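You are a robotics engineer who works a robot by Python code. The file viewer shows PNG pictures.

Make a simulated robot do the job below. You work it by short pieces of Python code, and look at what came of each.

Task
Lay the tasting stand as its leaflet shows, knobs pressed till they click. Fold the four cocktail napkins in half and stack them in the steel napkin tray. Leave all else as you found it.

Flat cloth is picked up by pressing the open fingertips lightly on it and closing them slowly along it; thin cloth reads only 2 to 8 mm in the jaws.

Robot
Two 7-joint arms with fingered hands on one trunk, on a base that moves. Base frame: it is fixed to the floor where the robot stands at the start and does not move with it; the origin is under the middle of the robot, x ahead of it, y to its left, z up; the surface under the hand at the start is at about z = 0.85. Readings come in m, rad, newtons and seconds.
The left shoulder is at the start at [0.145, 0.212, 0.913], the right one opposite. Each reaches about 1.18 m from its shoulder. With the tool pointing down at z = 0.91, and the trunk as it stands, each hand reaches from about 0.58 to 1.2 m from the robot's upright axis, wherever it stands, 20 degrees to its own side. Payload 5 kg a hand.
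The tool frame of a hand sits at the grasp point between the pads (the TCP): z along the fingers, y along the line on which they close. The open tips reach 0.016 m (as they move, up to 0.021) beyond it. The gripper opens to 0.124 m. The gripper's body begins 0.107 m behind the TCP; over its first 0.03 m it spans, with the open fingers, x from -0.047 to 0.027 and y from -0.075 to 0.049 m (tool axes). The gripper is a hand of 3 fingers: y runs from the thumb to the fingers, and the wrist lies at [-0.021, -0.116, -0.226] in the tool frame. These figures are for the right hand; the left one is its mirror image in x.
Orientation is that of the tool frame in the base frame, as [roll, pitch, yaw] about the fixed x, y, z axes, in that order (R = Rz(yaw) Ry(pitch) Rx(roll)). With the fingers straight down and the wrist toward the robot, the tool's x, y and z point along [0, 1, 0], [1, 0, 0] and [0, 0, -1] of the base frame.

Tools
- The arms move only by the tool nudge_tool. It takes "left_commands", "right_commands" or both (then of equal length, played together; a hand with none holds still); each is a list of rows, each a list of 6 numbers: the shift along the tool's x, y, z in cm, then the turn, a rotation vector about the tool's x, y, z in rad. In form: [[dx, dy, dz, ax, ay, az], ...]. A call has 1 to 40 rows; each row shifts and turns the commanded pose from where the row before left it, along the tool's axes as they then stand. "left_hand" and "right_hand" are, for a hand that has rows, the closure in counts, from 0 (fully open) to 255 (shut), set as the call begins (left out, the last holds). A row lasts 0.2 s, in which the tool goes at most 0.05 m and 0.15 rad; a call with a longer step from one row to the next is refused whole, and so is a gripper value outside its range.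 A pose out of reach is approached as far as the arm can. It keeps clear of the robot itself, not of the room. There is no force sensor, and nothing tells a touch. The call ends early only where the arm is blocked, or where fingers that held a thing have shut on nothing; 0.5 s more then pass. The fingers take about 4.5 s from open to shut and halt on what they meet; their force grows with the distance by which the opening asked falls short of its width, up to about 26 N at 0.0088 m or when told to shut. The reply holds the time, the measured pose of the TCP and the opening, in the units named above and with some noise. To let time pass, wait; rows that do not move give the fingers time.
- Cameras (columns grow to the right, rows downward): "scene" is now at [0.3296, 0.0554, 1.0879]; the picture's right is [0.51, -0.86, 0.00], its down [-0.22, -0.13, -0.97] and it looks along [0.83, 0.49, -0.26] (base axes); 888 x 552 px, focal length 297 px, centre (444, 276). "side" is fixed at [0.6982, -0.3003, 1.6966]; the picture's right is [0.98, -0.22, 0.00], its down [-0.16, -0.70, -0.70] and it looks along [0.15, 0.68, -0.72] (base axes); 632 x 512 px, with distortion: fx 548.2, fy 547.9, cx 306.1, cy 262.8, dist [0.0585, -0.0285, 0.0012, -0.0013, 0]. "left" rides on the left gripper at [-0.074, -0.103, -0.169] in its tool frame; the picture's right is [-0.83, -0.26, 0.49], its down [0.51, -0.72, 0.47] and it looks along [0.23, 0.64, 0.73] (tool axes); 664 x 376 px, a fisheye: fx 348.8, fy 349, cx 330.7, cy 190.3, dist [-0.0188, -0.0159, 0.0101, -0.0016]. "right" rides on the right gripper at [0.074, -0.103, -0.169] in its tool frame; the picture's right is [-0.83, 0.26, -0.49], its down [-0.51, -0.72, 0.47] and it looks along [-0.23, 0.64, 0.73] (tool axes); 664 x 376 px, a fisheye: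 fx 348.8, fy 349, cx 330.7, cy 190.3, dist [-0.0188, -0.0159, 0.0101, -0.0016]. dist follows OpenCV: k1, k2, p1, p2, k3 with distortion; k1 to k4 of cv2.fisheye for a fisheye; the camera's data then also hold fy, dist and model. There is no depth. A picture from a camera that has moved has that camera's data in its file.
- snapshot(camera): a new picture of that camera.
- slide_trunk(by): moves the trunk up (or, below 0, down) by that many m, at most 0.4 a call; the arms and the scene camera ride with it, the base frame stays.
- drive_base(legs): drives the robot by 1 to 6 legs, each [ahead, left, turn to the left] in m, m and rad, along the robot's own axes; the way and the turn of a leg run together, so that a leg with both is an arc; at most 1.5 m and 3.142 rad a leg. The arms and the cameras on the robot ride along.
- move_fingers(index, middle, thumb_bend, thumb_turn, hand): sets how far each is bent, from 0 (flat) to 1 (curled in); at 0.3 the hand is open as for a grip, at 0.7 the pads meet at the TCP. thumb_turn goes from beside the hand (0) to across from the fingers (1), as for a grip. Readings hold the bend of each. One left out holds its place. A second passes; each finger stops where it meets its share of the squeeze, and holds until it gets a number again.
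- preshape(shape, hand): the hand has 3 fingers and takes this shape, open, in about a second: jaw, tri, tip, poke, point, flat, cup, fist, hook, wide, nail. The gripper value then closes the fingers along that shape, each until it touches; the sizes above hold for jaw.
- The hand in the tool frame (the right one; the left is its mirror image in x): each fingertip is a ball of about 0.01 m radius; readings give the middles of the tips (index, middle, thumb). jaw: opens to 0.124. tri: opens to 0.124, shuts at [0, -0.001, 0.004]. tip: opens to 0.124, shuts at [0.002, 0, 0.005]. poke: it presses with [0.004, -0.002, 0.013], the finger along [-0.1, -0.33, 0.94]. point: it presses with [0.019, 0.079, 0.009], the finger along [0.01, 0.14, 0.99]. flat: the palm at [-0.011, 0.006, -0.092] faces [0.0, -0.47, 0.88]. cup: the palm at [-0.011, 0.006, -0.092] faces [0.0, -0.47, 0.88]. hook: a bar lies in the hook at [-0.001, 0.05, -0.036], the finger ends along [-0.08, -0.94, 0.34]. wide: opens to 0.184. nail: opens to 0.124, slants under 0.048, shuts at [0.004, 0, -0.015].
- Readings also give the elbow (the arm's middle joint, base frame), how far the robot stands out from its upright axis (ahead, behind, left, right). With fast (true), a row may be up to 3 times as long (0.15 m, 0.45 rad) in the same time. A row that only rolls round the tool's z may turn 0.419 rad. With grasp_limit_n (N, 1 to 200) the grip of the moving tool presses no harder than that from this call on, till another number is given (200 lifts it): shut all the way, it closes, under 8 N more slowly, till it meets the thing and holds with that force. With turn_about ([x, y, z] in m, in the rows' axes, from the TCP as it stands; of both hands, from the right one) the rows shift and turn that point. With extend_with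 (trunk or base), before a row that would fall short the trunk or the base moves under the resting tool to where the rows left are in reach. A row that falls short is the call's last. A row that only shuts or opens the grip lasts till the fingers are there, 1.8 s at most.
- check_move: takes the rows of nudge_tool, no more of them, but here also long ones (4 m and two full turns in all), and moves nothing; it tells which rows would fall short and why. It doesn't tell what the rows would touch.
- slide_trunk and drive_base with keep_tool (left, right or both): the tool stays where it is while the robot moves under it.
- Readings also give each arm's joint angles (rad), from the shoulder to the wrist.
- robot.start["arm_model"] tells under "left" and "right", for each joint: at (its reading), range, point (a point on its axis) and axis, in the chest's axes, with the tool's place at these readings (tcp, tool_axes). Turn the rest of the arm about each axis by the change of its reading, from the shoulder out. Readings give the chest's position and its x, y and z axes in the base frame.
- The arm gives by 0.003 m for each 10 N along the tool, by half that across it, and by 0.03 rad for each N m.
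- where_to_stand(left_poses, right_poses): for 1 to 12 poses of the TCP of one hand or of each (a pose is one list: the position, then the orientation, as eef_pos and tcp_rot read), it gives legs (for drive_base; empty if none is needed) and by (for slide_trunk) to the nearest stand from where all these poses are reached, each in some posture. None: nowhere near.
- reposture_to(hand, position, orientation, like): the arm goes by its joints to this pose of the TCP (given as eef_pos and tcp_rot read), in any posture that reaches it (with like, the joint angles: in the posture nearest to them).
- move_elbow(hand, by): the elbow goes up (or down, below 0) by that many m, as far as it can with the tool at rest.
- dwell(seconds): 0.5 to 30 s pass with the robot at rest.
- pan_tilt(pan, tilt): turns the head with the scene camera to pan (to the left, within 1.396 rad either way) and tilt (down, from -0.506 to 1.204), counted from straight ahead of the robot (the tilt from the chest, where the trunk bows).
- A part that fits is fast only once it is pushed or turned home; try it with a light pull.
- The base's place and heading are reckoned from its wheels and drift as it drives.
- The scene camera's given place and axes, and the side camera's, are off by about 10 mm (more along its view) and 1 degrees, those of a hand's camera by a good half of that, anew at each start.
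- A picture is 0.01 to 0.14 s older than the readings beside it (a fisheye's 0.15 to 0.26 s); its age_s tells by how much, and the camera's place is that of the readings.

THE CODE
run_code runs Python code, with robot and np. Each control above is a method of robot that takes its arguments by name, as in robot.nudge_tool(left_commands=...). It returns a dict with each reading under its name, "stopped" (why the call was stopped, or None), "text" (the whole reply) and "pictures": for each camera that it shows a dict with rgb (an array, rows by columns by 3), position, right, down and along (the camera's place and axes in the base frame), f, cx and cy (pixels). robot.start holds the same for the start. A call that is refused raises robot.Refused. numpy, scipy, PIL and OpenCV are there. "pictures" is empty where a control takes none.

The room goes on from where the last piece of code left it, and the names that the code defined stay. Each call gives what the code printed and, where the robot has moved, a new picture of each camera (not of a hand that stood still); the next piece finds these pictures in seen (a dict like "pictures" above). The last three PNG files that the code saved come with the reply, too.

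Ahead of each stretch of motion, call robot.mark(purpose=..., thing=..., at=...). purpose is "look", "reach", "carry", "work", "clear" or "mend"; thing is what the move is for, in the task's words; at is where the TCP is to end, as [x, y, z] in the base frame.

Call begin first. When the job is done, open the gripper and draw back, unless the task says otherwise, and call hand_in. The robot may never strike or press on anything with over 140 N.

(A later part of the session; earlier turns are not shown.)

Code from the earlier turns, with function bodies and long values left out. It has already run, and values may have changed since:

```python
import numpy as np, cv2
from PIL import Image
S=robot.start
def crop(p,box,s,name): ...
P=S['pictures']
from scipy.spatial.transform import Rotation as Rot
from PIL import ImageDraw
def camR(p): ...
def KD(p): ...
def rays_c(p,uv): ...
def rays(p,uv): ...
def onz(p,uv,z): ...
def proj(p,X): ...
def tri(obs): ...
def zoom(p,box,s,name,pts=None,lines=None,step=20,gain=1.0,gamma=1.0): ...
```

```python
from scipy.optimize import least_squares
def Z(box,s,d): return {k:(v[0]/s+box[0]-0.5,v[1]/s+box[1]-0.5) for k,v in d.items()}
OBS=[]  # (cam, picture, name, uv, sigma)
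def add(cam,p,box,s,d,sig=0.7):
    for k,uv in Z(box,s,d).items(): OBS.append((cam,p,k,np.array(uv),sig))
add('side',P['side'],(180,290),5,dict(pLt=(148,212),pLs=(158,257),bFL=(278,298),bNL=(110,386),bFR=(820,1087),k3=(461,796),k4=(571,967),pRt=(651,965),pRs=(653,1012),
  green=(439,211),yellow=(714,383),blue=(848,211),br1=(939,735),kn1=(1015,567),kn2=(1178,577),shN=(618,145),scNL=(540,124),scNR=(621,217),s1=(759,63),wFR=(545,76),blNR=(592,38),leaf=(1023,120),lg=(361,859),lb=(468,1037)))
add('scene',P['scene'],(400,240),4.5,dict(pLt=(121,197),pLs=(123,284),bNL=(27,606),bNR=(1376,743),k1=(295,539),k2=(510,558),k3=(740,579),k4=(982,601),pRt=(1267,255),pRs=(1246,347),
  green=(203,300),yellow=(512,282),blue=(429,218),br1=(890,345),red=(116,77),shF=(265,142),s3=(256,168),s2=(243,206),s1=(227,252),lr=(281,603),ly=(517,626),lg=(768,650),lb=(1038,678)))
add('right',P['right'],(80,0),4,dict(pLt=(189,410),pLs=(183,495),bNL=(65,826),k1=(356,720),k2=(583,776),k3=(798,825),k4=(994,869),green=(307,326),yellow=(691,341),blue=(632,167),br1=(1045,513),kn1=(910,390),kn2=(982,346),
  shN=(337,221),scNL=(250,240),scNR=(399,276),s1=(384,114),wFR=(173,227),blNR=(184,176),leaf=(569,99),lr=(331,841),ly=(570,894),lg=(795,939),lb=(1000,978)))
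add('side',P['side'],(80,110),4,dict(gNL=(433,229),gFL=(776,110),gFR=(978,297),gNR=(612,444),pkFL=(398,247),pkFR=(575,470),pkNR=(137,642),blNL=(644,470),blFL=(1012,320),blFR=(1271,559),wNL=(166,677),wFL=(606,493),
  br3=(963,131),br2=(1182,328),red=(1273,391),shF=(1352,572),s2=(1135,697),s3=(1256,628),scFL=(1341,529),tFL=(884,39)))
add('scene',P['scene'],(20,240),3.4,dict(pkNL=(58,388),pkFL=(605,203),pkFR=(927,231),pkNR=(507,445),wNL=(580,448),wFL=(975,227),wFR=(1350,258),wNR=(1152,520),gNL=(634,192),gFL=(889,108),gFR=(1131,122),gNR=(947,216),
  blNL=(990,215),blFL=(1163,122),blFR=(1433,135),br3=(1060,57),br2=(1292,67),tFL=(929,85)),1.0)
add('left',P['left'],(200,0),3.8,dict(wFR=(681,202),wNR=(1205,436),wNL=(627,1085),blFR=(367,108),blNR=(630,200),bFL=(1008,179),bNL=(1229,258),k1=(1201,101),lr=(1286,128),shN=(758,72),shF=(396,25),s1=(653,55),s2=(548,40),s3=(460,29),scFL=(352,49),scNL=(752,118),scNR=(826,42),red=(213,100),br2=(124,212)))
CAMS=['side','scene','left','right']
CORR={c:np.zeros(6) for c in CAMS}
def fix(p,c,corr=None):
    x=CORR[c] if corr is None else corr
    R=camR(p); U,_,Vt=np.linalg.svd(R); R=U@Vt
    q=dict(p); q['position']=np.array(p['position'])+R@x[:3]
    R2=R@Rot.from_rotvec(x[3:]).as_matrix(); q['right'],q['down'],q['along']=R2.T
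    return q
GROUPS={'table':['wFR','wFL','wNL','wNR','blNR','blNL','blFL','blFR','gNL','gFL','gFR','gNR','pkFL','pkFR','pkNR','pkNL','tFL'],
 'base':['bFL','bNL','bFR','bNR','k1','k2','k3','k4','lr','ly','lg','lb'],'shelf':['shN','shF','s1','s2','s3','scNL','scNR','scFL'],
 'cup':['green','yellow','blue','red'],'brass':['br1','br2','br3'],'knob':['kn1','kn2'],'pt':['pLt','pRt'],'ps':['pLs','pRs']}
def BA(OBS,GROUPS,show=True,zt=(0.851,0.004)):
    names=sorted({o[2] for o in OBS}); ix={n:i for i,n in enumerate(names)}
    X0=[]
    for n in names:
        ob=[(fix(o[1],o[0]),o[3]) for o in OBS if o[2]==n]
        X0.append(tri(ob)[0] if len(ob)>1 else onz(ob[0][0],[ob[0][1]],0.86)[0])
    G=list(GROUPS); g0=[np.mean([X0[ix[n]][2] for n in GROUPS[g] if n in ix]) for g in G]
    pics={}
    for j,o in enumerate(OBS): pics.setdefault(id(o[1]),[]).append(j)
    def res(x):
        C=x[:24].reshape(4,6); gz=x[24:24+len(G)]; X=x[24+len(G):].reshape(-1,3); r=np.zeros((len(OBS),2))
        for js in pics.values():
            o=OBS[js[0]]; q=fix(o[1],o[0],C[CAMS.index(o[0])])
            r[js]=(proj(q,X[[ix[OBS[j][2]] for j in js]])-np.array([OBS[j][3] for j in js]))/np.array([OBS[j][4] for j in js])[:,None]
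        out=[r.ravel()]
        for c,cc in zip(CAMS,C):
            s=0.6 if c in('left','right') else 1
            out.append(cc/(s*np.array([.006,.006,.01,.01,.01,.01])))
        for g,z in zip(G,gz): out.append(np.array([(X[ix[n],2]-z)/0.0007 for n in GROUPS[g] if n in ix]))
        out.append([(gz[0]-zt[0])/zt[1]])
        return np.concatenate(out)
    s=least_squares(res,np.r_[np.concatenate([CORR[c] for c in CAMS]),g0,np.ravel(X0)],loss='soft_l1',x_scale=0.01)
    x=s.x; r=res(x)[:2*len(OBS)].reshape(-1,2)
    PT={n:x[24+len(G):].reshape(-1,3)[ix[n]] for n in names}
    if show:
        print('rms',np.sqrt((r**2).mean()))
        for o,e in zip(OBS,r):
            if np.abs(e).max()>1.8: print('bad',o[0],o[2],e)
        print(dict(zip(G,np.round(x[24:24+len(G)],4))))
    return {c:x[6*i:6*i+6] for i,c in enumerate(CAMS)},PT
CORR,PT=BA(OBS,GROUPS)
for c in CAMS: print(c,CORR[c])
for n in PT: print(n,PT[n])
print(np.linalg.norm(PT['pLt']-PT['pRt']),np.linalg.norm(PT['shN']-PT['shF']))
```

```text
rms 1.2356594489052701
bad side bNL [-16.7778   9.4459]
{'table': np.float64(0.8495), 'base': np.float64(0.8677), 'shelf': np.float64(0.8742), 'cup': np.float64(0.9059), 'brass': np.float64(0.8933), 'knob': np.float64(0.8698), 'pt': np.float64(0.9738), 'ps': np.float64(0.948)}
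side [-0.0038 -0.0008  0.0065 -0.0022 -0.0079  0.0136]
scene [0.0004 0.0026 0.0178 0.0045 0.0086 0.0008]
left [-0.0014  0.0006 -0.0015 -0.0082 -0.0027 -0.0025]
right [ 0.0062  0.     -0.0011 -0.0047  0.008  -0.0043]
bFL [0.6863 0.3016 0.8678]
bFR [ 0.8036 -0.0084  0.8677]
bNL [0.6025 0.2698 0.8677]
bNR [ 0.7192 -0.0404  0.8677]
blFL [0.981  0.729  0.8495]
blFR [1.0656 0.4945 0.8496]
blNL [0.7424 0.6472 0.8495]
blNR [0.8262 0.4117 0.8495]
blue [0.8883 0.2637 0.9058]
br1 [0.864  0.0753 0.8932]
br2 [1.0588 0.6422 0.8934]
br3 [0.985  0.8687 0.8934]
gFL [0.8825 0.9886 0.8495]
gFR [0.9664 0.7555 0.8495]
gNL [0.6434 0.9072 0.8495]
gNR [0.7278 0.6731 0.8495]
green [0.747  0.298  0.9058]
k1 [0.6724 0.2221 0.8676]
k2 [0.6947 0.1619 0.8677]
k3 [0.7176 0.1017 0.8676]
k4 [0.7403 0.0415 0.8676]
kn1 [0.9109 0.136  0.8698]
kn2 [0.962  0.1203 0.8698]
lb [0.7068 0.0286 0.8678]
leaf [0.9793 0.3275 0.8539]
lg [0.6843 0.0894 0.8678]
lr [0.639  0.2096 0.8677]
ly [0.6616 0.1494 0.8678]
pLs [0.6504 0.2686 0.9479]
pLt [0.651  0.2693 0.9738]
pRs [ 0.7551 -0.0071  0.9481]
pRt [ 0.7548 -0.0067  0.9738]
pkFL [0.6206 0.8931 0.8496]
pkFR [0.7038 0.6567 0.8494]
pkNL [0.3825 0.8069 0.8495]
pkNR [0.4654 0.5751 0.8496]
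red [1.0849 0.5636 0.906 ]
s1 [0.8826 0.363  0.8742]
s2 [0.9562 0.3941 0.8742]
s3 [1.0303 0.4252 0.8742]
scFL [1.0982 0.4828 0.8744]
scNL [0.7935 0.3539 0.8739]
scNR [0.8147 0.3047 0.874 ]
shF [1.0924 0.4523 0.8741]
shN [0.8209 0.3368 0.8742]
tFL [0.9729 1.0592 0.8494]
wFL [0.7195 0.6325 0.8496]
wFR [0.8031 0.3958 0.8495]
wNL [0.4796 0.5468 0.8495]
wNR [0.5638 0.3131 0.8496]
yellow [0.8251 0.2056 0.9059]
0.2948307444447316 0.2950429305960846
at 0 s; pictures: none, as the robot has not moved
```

```python
OBS=[o for o in OBS if not(o[0]=='side' and o[2]=='bNL')]
CORR,PT=BA(OBS,GROUPS)
TH=np.radians(19.8); EA=np.array([np.cos(TH),np.sin(TH),0]); EB=np.array([-np.sin(TH),np.cos(TH),0]); EZ=np.array([0,0,1.])
MT=np.stack([EA,EB,EZ],1)
def ab(X): return np.array(X)@MT
def xy(A): return np.array(A)@MT.T
for n in PT: print(n,ab(PT[n]),end=' | ')
zoom(P['scene'],(600,170,888,500),4,'a.png',gamma=0.7)
zoom(P['side'],(340,400,632,512),4,'b.png')
zoom(P['right'],(330,150,560,376),4,'c.png',gamma=0.7)
```

```text
rms 0.2696876282672092
{'table': np.float64(0.8494), 'base': np.float64(0.8678), 'shelf': np.float64(0.8741), 'cup': np.float64(0.9058), 'brass': np.float64(0.8933), 'knob': np.float64(0.8698), 'pt': np.float64(0.9737), 'ps': np.float64(0.9479)}
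bFL [0.748  0.0517 0.8678] | bFR [ 0.7534 -0.2795  0.8678] | bNL [0.6578 0.05   0.8679] | bNR [ 0.6631 -0.281   0.8678] | blFL [1.1704 0.3545 0.8493] | blFR [1.1703 0.105  0.8495] | blNL [0.9182 0.3583 0.8493] | blNR [0.917  0.1081 0.8493] | blue [ 0.9253 -0.0523  0.9058] | br1 [ 0.8385 -0.2212  0.8932] | br2 [1.214  0.2463 0.8934] | br3 [1.2216 0.4847 0.8934] | gFL [1.166  0.6326 0.8494] | gFR [1.1658 0.3844 0.8493] | gNL [0.9133 0.637  0.8493] | gNR [0.9132 0.3877 0.8493] | green [0.8039 0.0278 0.9057] | k1 [ 0.7078 -0.0185  0.8677] | k2 [ 0.7085 -0.0826  0.8678] | k3 [ 0.7098 -0.1469  0.8676] | k4 [ 0.7107 -0.2112  0.8677] | kn1 [ 0.9031 -0.18    0.8698] | kn2 [ 0.9458 -0.2121  0.8698] | lb [ 0.6748 -0.212   0.8678] | leaf [ 1.0325 -0.023   0.8538] | lg [ 0.6742 -0.1472  0.8678] | lr [ 0.6722 -0.0189  0.8678] | ly [ 0.6731 -0.0831  0.8679] | pLs [0.7031 0.0328 0.9478] | pLt [0.7039 0.0332 0.9737] | pRs [ 0.7082 -0.262   0.948 ] | pRt [ 0.7081 -0.2615  0.9737] | pkFL [0.887  0.6314 0.8494] | pkFR [0.8851 0.3804 0.8492] | pkNL [0.6333 0.6304 0.8494] | pkNR [0.6331 0.3843 0.8494] | red [1.212  0.1635 0.9059] | s1 [0.9535 0.0431 0.8741] | s2 [1.0333 0.0475 0.8741] | s3 [1.1135 0.0517 0.8742] | scFL [1.1969 0.0829 0.8743] | scNL [0.8666 0.0647 0.8739] | scNR [0.8698 0.0113 0.8739] | shF [1.1812 0.0561 0.874 ] | shN [0.8866 0.0394 0.8742] | tFL [1.275  0.6685 0.8493] | wFL [0.8917 0.3522 0.8494] | wFR [0.8899 0.1009 0.8494] | wNL [0.6367 0.3528 0.8493] | wNR [0.6366 0.1039 0.8495] | yellow [ 0.8461 -0.0856  0.9058] |
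at 0 s; pictures: a.png, b.png, c.png
```

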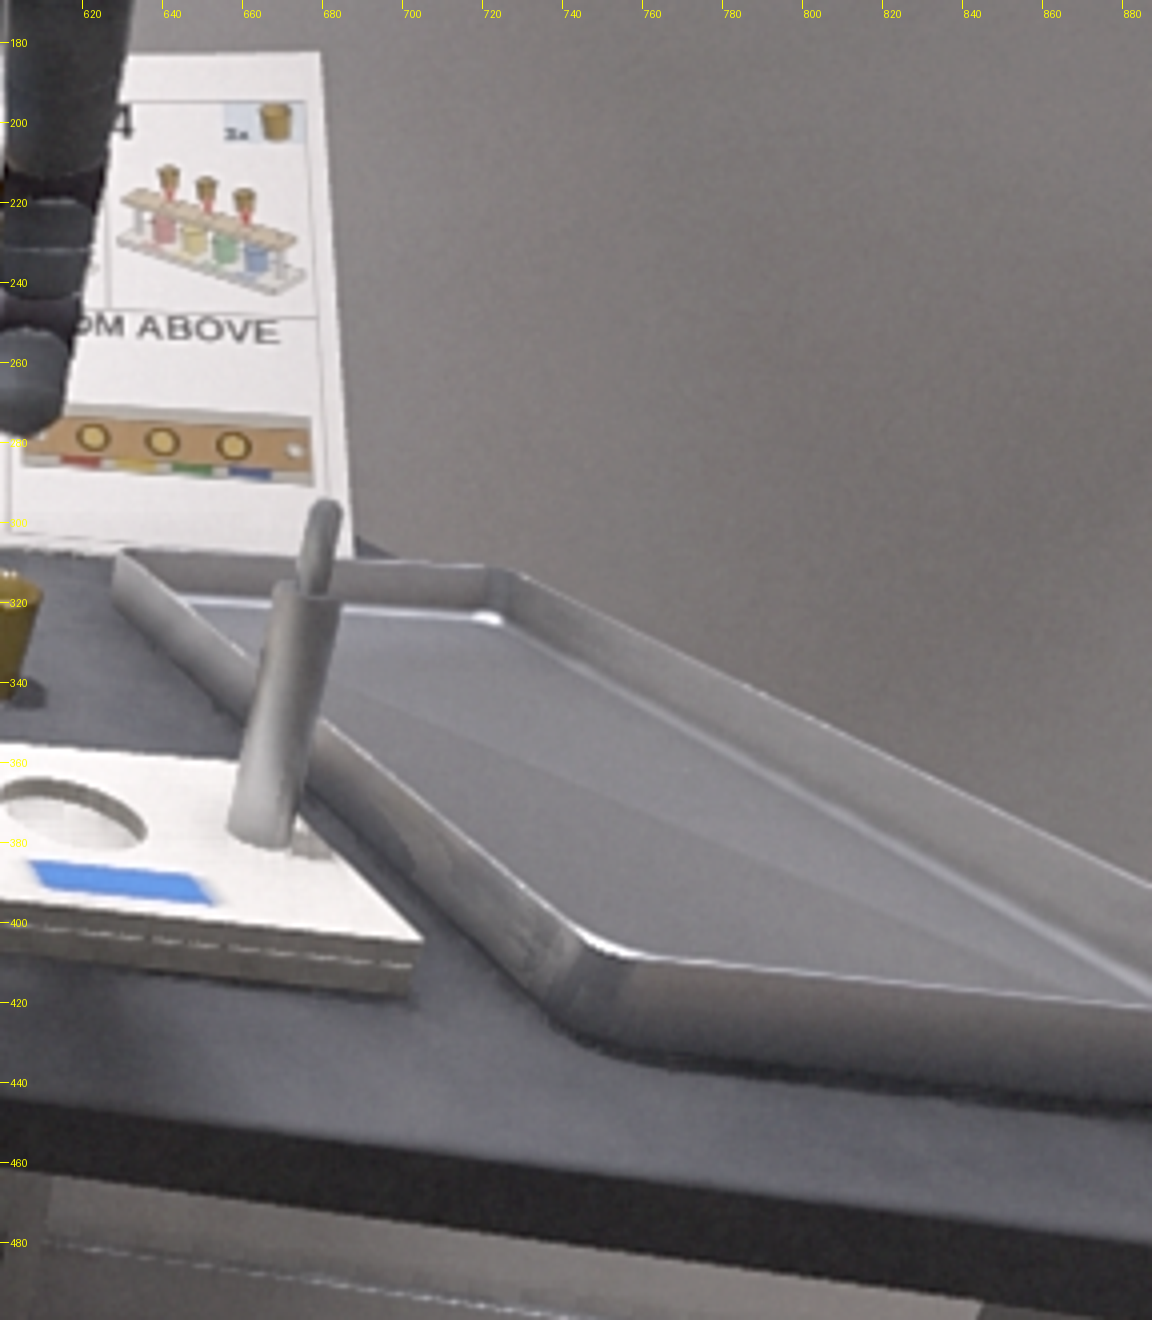

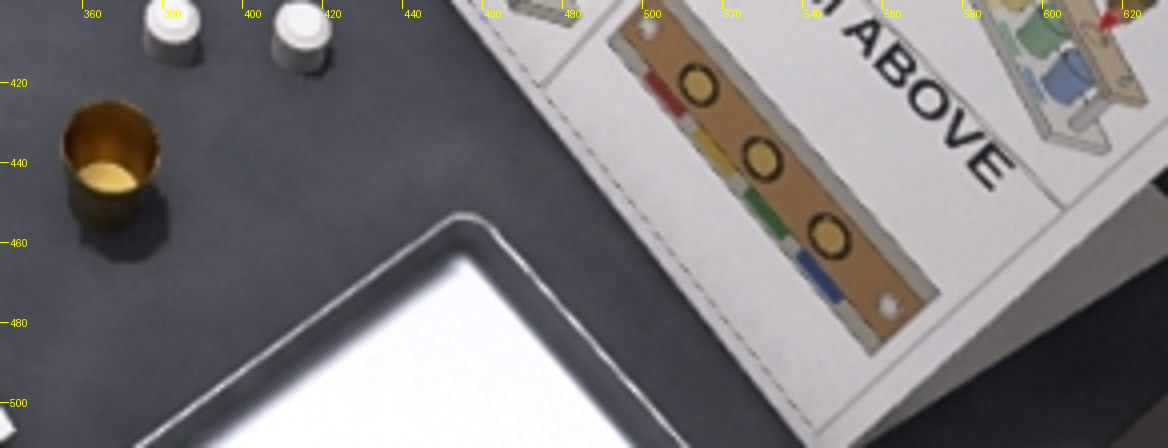

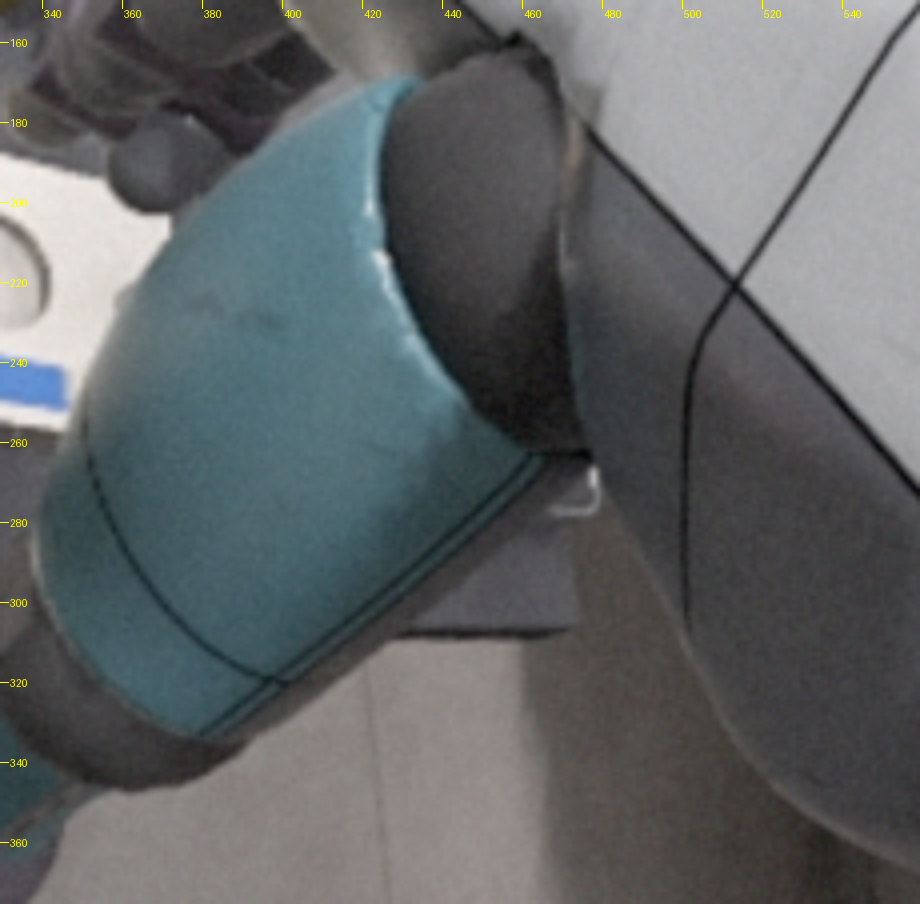

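```python
Q={c:fix(P[c],c) for c in CAMS}
def zz(box,s,*pts): return [(x/s+box[0]-.5,y/s+box[1]-.5) for x,y in pts]
X,e=tri([(Q['scene'],zz((600,170),4,(122,550))[0]),(Q['side'],zz((340,400),4,(463,214))[0])]); print('tray FL',ab(X),e)
zt=X[2]
print('scene rim',ab(onz(Q['scene'],zz((600,170),4,(122,550),(505,567),(610,953),(1150,885),(1150,1005),(330,728)),zt)))
print('side rim',ab(onz(Q['side'],zz((340,400),4,(463,214),(135,446),(688,446)),zt)))
print('right',ab(onz(Q['right'],zz((330,150),4,(595,508)),zt)),ab(onz(Q['right'],zz((330,150),4,(575,626)),.85)))
print('table front',ab(onz(Q['scene'],zz((600,170),4,(0,1095),(1150,1240)),.8494)))
X,e=tri([(Q['scene'],(494.5,184.5)),(Q['side'],(473.5,183.5))]); print('leaf TL',ab(X),e)
print('leaf BR',ab(onz(Q['side'],[(545,513)],.853)))
for n,a,b in [('yellow',(645,383),(783,383)),('br1',(878,735),(1000,735)),('kn1',(980,580),(1050,580)),('k3',(396,796),(527,796)),('s1',(715,63),(803,63)),('shN',(605,145),(631,145)),('pLs',(135,257),(181,257)),('pRt',(637,972),(665,972))]:
    A=onz(Q['side'],zz((180,290),5,a,b),PT[n][2]); print(n,np.linalg.norm(A[0]-A[1]))
A=onz(Q['side'],zz((180,290),5,(660,470),(770,470)),.853); print('cup bottom',np.linalg.norm(A[0]-A[1]))
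A=onz(Q['side'],zz((180,290),5,(888,800),(982,800)),.853); print('brass bottom',np.linalg.norm(A[0]-A[1]))
AM=S['arm_model']
def chestT(r):
    R=np.array(r['chest axes']).T; U,_,Vt=np.linalg.svd(R); return np.array(r['chest position']),U@Vt
def fk(h,q,ch,full=False):
    m=AM[h]; R=np.eye(3); t=np.zeros(3); pts=[]; axs=[]
    for i in range(7):
        a=np.array(m['axis'][i]); a=a/np.linalg.norm(a); p=np.array(m['point'][i])
        pts.append(R@p+t); axs.append(R@a)
        Ri=Rot.from_rotvec(a*(q[i]-m['at'][i])).as_matrix()
        t=R@(p-Ri@p)+t; R=R@Ri
    pos=ch[1]@(R@np.array(m['tcp'])+t)+ch[0]; Rt=ch[1]@R@np.array(m['tool_axes']).T
    if full: return pos,Rt,np.array(pts)@ch[1].T+ch[0],np.array(axs)@ch[1].T
    return pos,Rt
ch=chestT(S)
for h in('left','right'):
    p,R,pts,ax=fk(h,S[h+'_joint angles'],ch,True); print(h,p,R,pts,np.linalg.norm(pts[3]-pts[1]),np.linalg.norm(pts[5]-pts[3]),sep='\n')
```

```text
tray FL [ 0.94   -0.3101  0.8779] [array([-0.2, -0.1]), array([0. , 0.3])]
scene rim [[ 0.9393 -0.3102  0.8779]
 [ 0.9482 -0.4759  0.8779]
 [ 0.6513 -0.3133  0.8779]
 [ 0.7103 -0.48    0.8779]
 [ 0.654  -0.4243  0.8779]
 [ 0.7651 -0.3096  0.8779]]
side rim [[ 0.9402 -0.3098  0.8779]
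 [ 0.7832 -0.3097  0.8779]
 [ 0.9474 -0.4141  0.8779]]
right [[ 0.6567 -0.4774  0.8779]] [[ 0.6153 -0.4887  0.85  ]]
table front [[ 0.6076 -0.1623  0.8494]
 [ 0.6113 -0.3907  0.8494]]
leaf TL [ 1.1815 -0.0375  1.1148] [array([0.1, 0. ]), array([-0.1, -0.1])]
leaf BR [[ 0.9979 -0.4386  0.853 ]]
yellow 0.046370384022391256
br1 0.03746761965607042
kn1 0.02307990813263514
k3 0.04105520439974839
s1 0.034036884781295615
shN 0.009807668663888098
pLs 0.015245671615324138
pRt 0.007282596420618273
cup bottom 0.03842732158474324
brass bottom 0.029788377795633363
left
[0.4451 0.5189 0.9911]
[[ 0.0047  1.      0.0043]
 [ 1.     -0.0047 -0.0008]
 [-0.0008  0.0043 -1.    ]]
[[0.1453 0.128  0.9127]
 [0.1453 0.2118 0.9127]
 [0.1094 0.3503 0.9018]
 [0.0469 0.6813 0.9041]
 [0.1405 0.6585 1.0135]
 [0.3285 0.541  1.216 ]
 [0.3617 0.5408 1.1722]]
0.479795414789407
0.44305489048405217
right
[0.5942 0.0892 1.0202]
[[-0.0051  1.      0.0039]
 [ 1.      0.005   0.0006]
 [ 0.0006  0.0039 -1.    ]]
[[ 0.1453 -0.1279  0.9127]
 [ 0.1453 -0.2116  0.9127]
 [ 0.263  -0.2649  0.9753]
 [ 0.5436 -0.3574  1.137 ]
 [ 0.5422 -0.2201  1.1859]
 [ 0.4776  0.0671  1.2453]
 [ 0.5109  0.0673  1.2015]]
0.4798190286106262
0.443067340296397
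at 0 s; pictures: none, as the robot has not moved
```

```python
def RT(psi,tilt=0,side=0):
    # psi: heading of tool y in the table frame (deg); tilt: fingers forward about tool x
    a=np.radians(psi)+TH
    R=np.array([[-np.sin(a),np.cos(a),0],[np.cos(a),np.sin(a),0],[0,0,-1.]])
    return R@Rot.from_rotvec([-np.radians(tilt),0,0]).as_matrix()@Rot.from_rotvec([0,np.radians(side),0]).as_matrix()
def rpy(R): return Rot.from_matrix(R).as_euler('xyz')
def pose(r,h): return np.array(r[h+'_eef_pos'],float),Rot.from_euler('xyz',r[h+'_tcp_rot']).as_matrix()
def torows(start,poses):
    p,R=start; rows=[]
    for p2,R2 in poses:
        rows.append(list(R.T@(p2-p)*100)+list(Rot.from_matrix(R.T@R2).as_rotvec())); p,R=p2,R2
    return [[float(v) for v in r] for r in rows]
LAST=S
CMD={h:pose(S,h) for h in('left','right')}
def chk(h,ws):
    r=robot.check_move(**{h+'_commands':torows(CMD[h],[(xy(a),R) for a,R in ws])}); return r
r=chk('left',[((1.212,.1635,1.0),RT(0)),((1.212,.1635,.89),RT(0))]); print(r)
for ws in ([((1.2216,.4847,1.0),RT(15)),((1.2216,.4847,.88),RT(15))],
           [((1.02,.047,1.0),RT(-87)),((1.02,.047,.87),RT(-87)),((1.0,.047,1.05),RT(-87)),((.706,-.115,1.05),RT(0)),((.706,-.115,.955),RT(0))],
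           [((.708,-.0185,1.05),RT(0)),((.708,-.0185,.9),RT(0))]):
    print(chk('left',ws)['text'])
for ws in ([((.846,-.0856,1.0),RT(10)),((.846,-.0856,.89),RT(10)),((.71,-.083,1.0),RT(0)),((.71,-.083,.9),RT(0)),((.804,.028,1.0),RT(35)),((.804,.028,.89),RT(35)),((.71,-.21,1.0),RT(0)),((.71,-.21,.9),RT(0)),((.9458,-.212,.95),RT(0)),((.9458,-.212,.865),RT(0)),((.703,.033,1.05),RT(0)),((.703,.033,.97),RT(0))],):
    print(chk('right',ws)['text'])
def wp(a,R): return [float(v) for v in list(xy(a))+list(rpy(R))]
print(robot.where_to_stand(left_poses=[wp((1.212,.1635,.89),RT(0)),wp((1.2216,.4847,.88),RT(15)),wp((1.02,.047,.87),RT(-87)),wp((.706,-.115,.955),RT(0)),wp((.708,-.0185,.9),RT(0))],
   right_poses=[wp((.71,-.083,.9),RT(0)),wp((.71,-.21,.9),RT(0)),wp((.9458,-.212,.865),RT(0))]))
```

```text
{'stopped': None, 'text': 'left hand would fall short: row 1, 2 (row 1: joint 2 at its end (1 is at the shoulder); short by 0.031 m and 0.017 rad; another posture of the arm reaches the last pose; with extend_with the robot looks for a place from which the rows are in reach)\nleft fingertips at the last pose, as now bent (base frame): [[1.155, 0.579, 0.886], [1.147, 0.603, 0.885], [1.017, 0.539, 0.888]]', 'left hand would fall short': 'row 1, 2 (row 1: joint 2 at its end (1 is at the shoulder); short by 0.031 m and 0.017 rad; another posture of the arm reaches the last pose; with extend_with the robot looks for a place from which the rows are in reach)', 'left fingertips at the last pose, as now bent (base frame)': [[1.155, 0.579, 0.886], [1.147, 0.603, 0.885], [1.017, 0.539, 0.888]], 'pictures': {}}
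left hand would fall short: row 1, 2 (row 1: the arm is stretched; short by 0.088 m and 0.087 rad; no clear posture reaches the last pose from here; it does with the base 0.2 m ahead and 0.0 to the left; with extend_with the robot looks for a place from which the rows are in reach)
left fingertips at the last pose, as now bent (base frame): [[1.049, 0.902, 0.876], [1.035, 0.924, 0.875], [0.926, 0.828, 0.878]]
left hand would fall short: row 5 (row 5: the arm would meet the other arm; short by 0.033 m and 0.0 rad; the last pose is in reach with the trunk moved by -0.05 m; with extend_with the robot looks for a place from which the rows are in reach)
left fingertips at the last pose, as now bent (base frame): [[0.772, 0.146, 0.951], [0.765, 0.17, 0.95], [0.635, 0.106, 0.953]]
every row is in reach
left fingertips at the last pose, as now bent (base frame): [[0.742, 0.238, 0.896], [0.734, 0.262, 0.895], [0.604, 0.198, 0.898]]
every row is in reach
right fingertips at the last pose, as now bent (base frame): [[0.714, 0.302, 0.966], [0.723, 0.279, 0.965], [0.582, 0.245, 0.968]]
{'stopped': None, 'text': 'legs: [[0.15, 0.225, 0.0]]\nby: 0.2', 'legs': [[0.15, 0.225, 0.0]], 'by': 0.2, 'pictures': {}}
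at 0 s; pictures: scene, side
```

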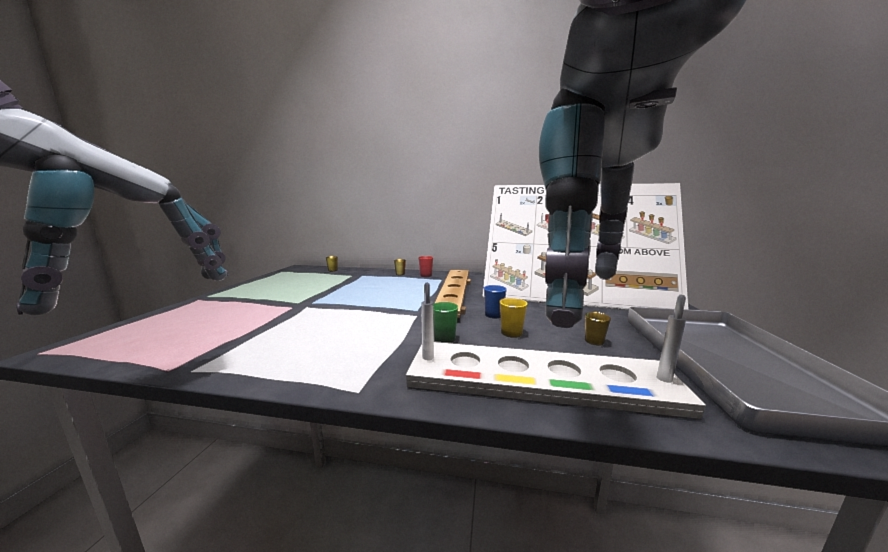

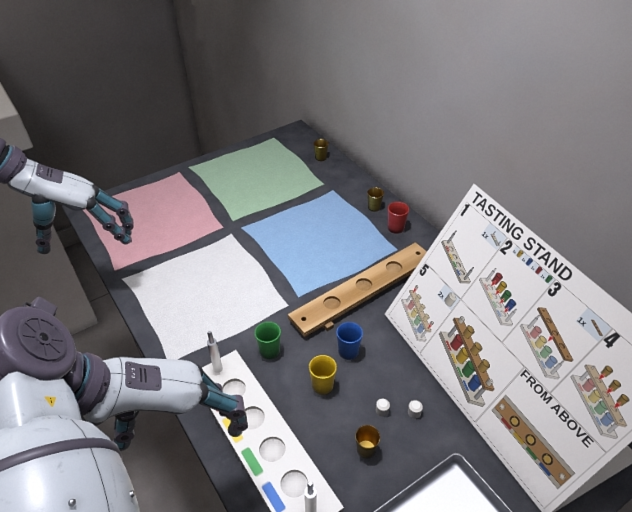

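```python
def show(r):
    for k in ('t','stopped','left_eef_pos','left_tcp_rot','left_finger_gap','left_joint angles','left_elbow','right_eef_pos','right_tcp_rot','right_finger_gap','right_joint angles','right_elbow','trunk travel left (down, up)','robot x, y, heading','stands out','chest position','chest axes','head pan, tilt'):
        if k in r: print(k,r[k])
robot.mark(purpose='reach',thing='cups of the tasting stand',at=[0.595,0.088,1.27])
r=robot.slide_trunk(by=0.25); LAST=r; show(r)
```

```text
t 3.6
stopped None
left_eef_pos [0.4462, 0.5191, 1.2394]
left_tcp_rot [3.141, 0.003, 1.567]
left_finger_gap 0.1236
left_joint angles [0.183, 1.421, 1.286, 2.14, 1.649, -1.831, 0.44]
left_elbow [0.08, 0.69, 1.13]
right_eef_pos [0.5947, 0.0886, 1.2691]
right_tcp_rot [3.141, 0.003, 1.574]
right_finger_gap 0.1236
right_joint angles [2.391, 0.316, -1.094, 1.934, 1.328, -2.014, 1.47]
right_elbow [0.5289, -0.3301, 1.3059]
trunk travel left (down, up) [-0.363, 0.2]
robot x, y, heading [0.0047, -0.0015, 0.001]
stands out [0.69, 0.28, 0.77, 0.42]
chest position [0.0682, 0.0004, 1.1798]
chest axes [[0.8488, -0.0002, -0.5287], [0.0001, 1.0, -0.0002], [0.5287, 0.0001, 0.8488]]
head pan, tilt [0.538, 0.262]
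at 4 s; pictures: scene, right, left, side
```

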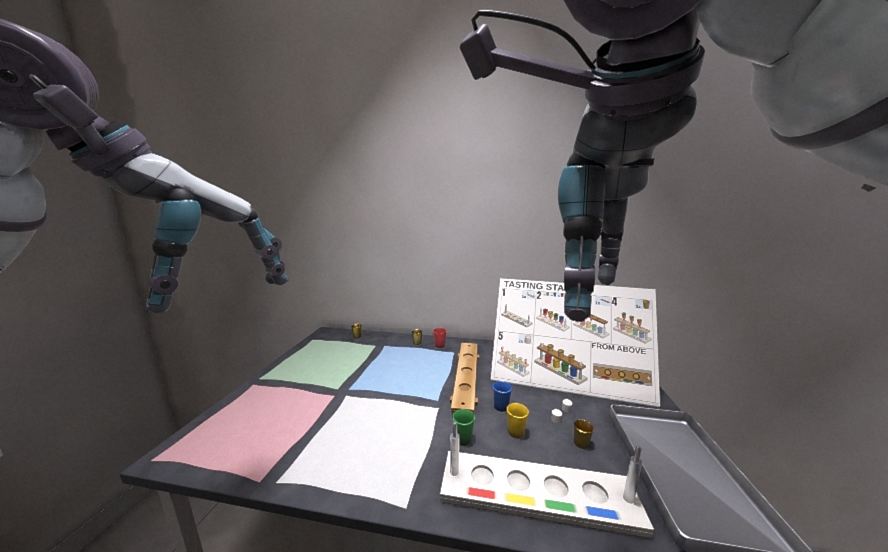

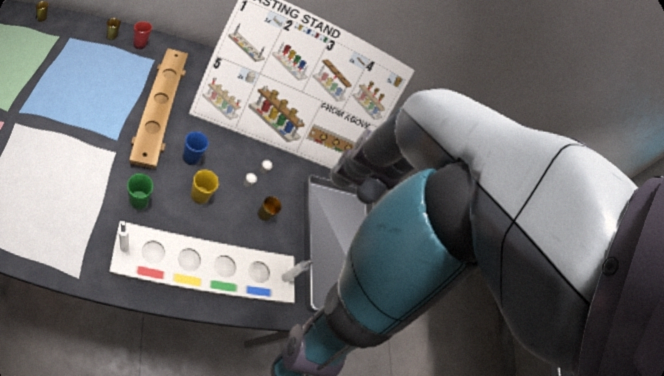

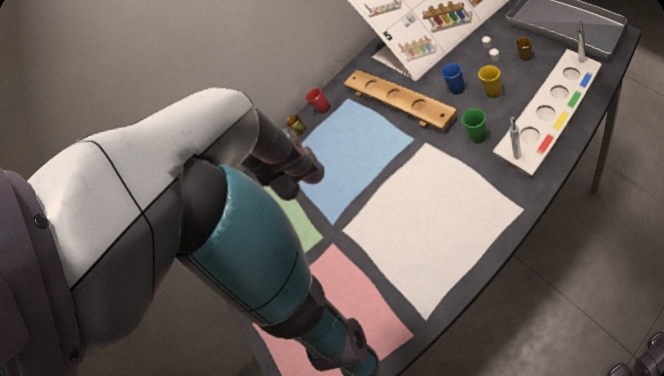

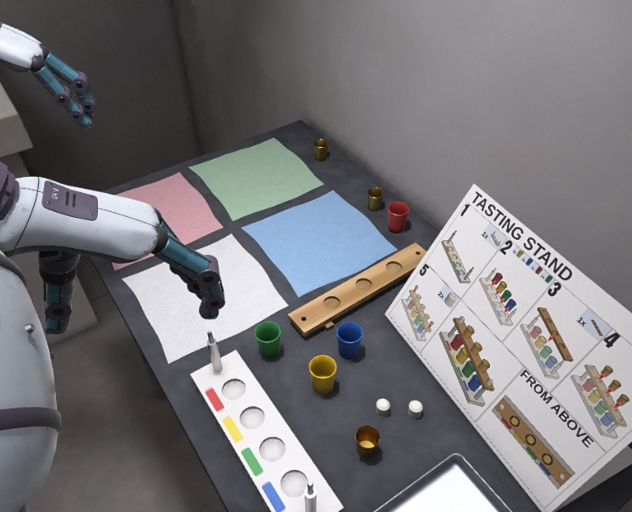

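```python
P1=dict(seen); R1=r
allp=np.array(list(PT.values()))
q=fix(P1['scene'],'scene'); zoom(q,(330,310,720,552),4,'a.png',pts=proj(q,allp))
q=fix(P1['right'],'right'); zoom(q,(0,0,330,320),4,'b.png',pts=proj(q,allp))
q=fix(P1['left'],'left'); zoom(q,(280,0,640,330),4,'c.png',pts=proj(q,allp))
```

```text
at 4 s; pictures: a.png, b.png, c.png
```

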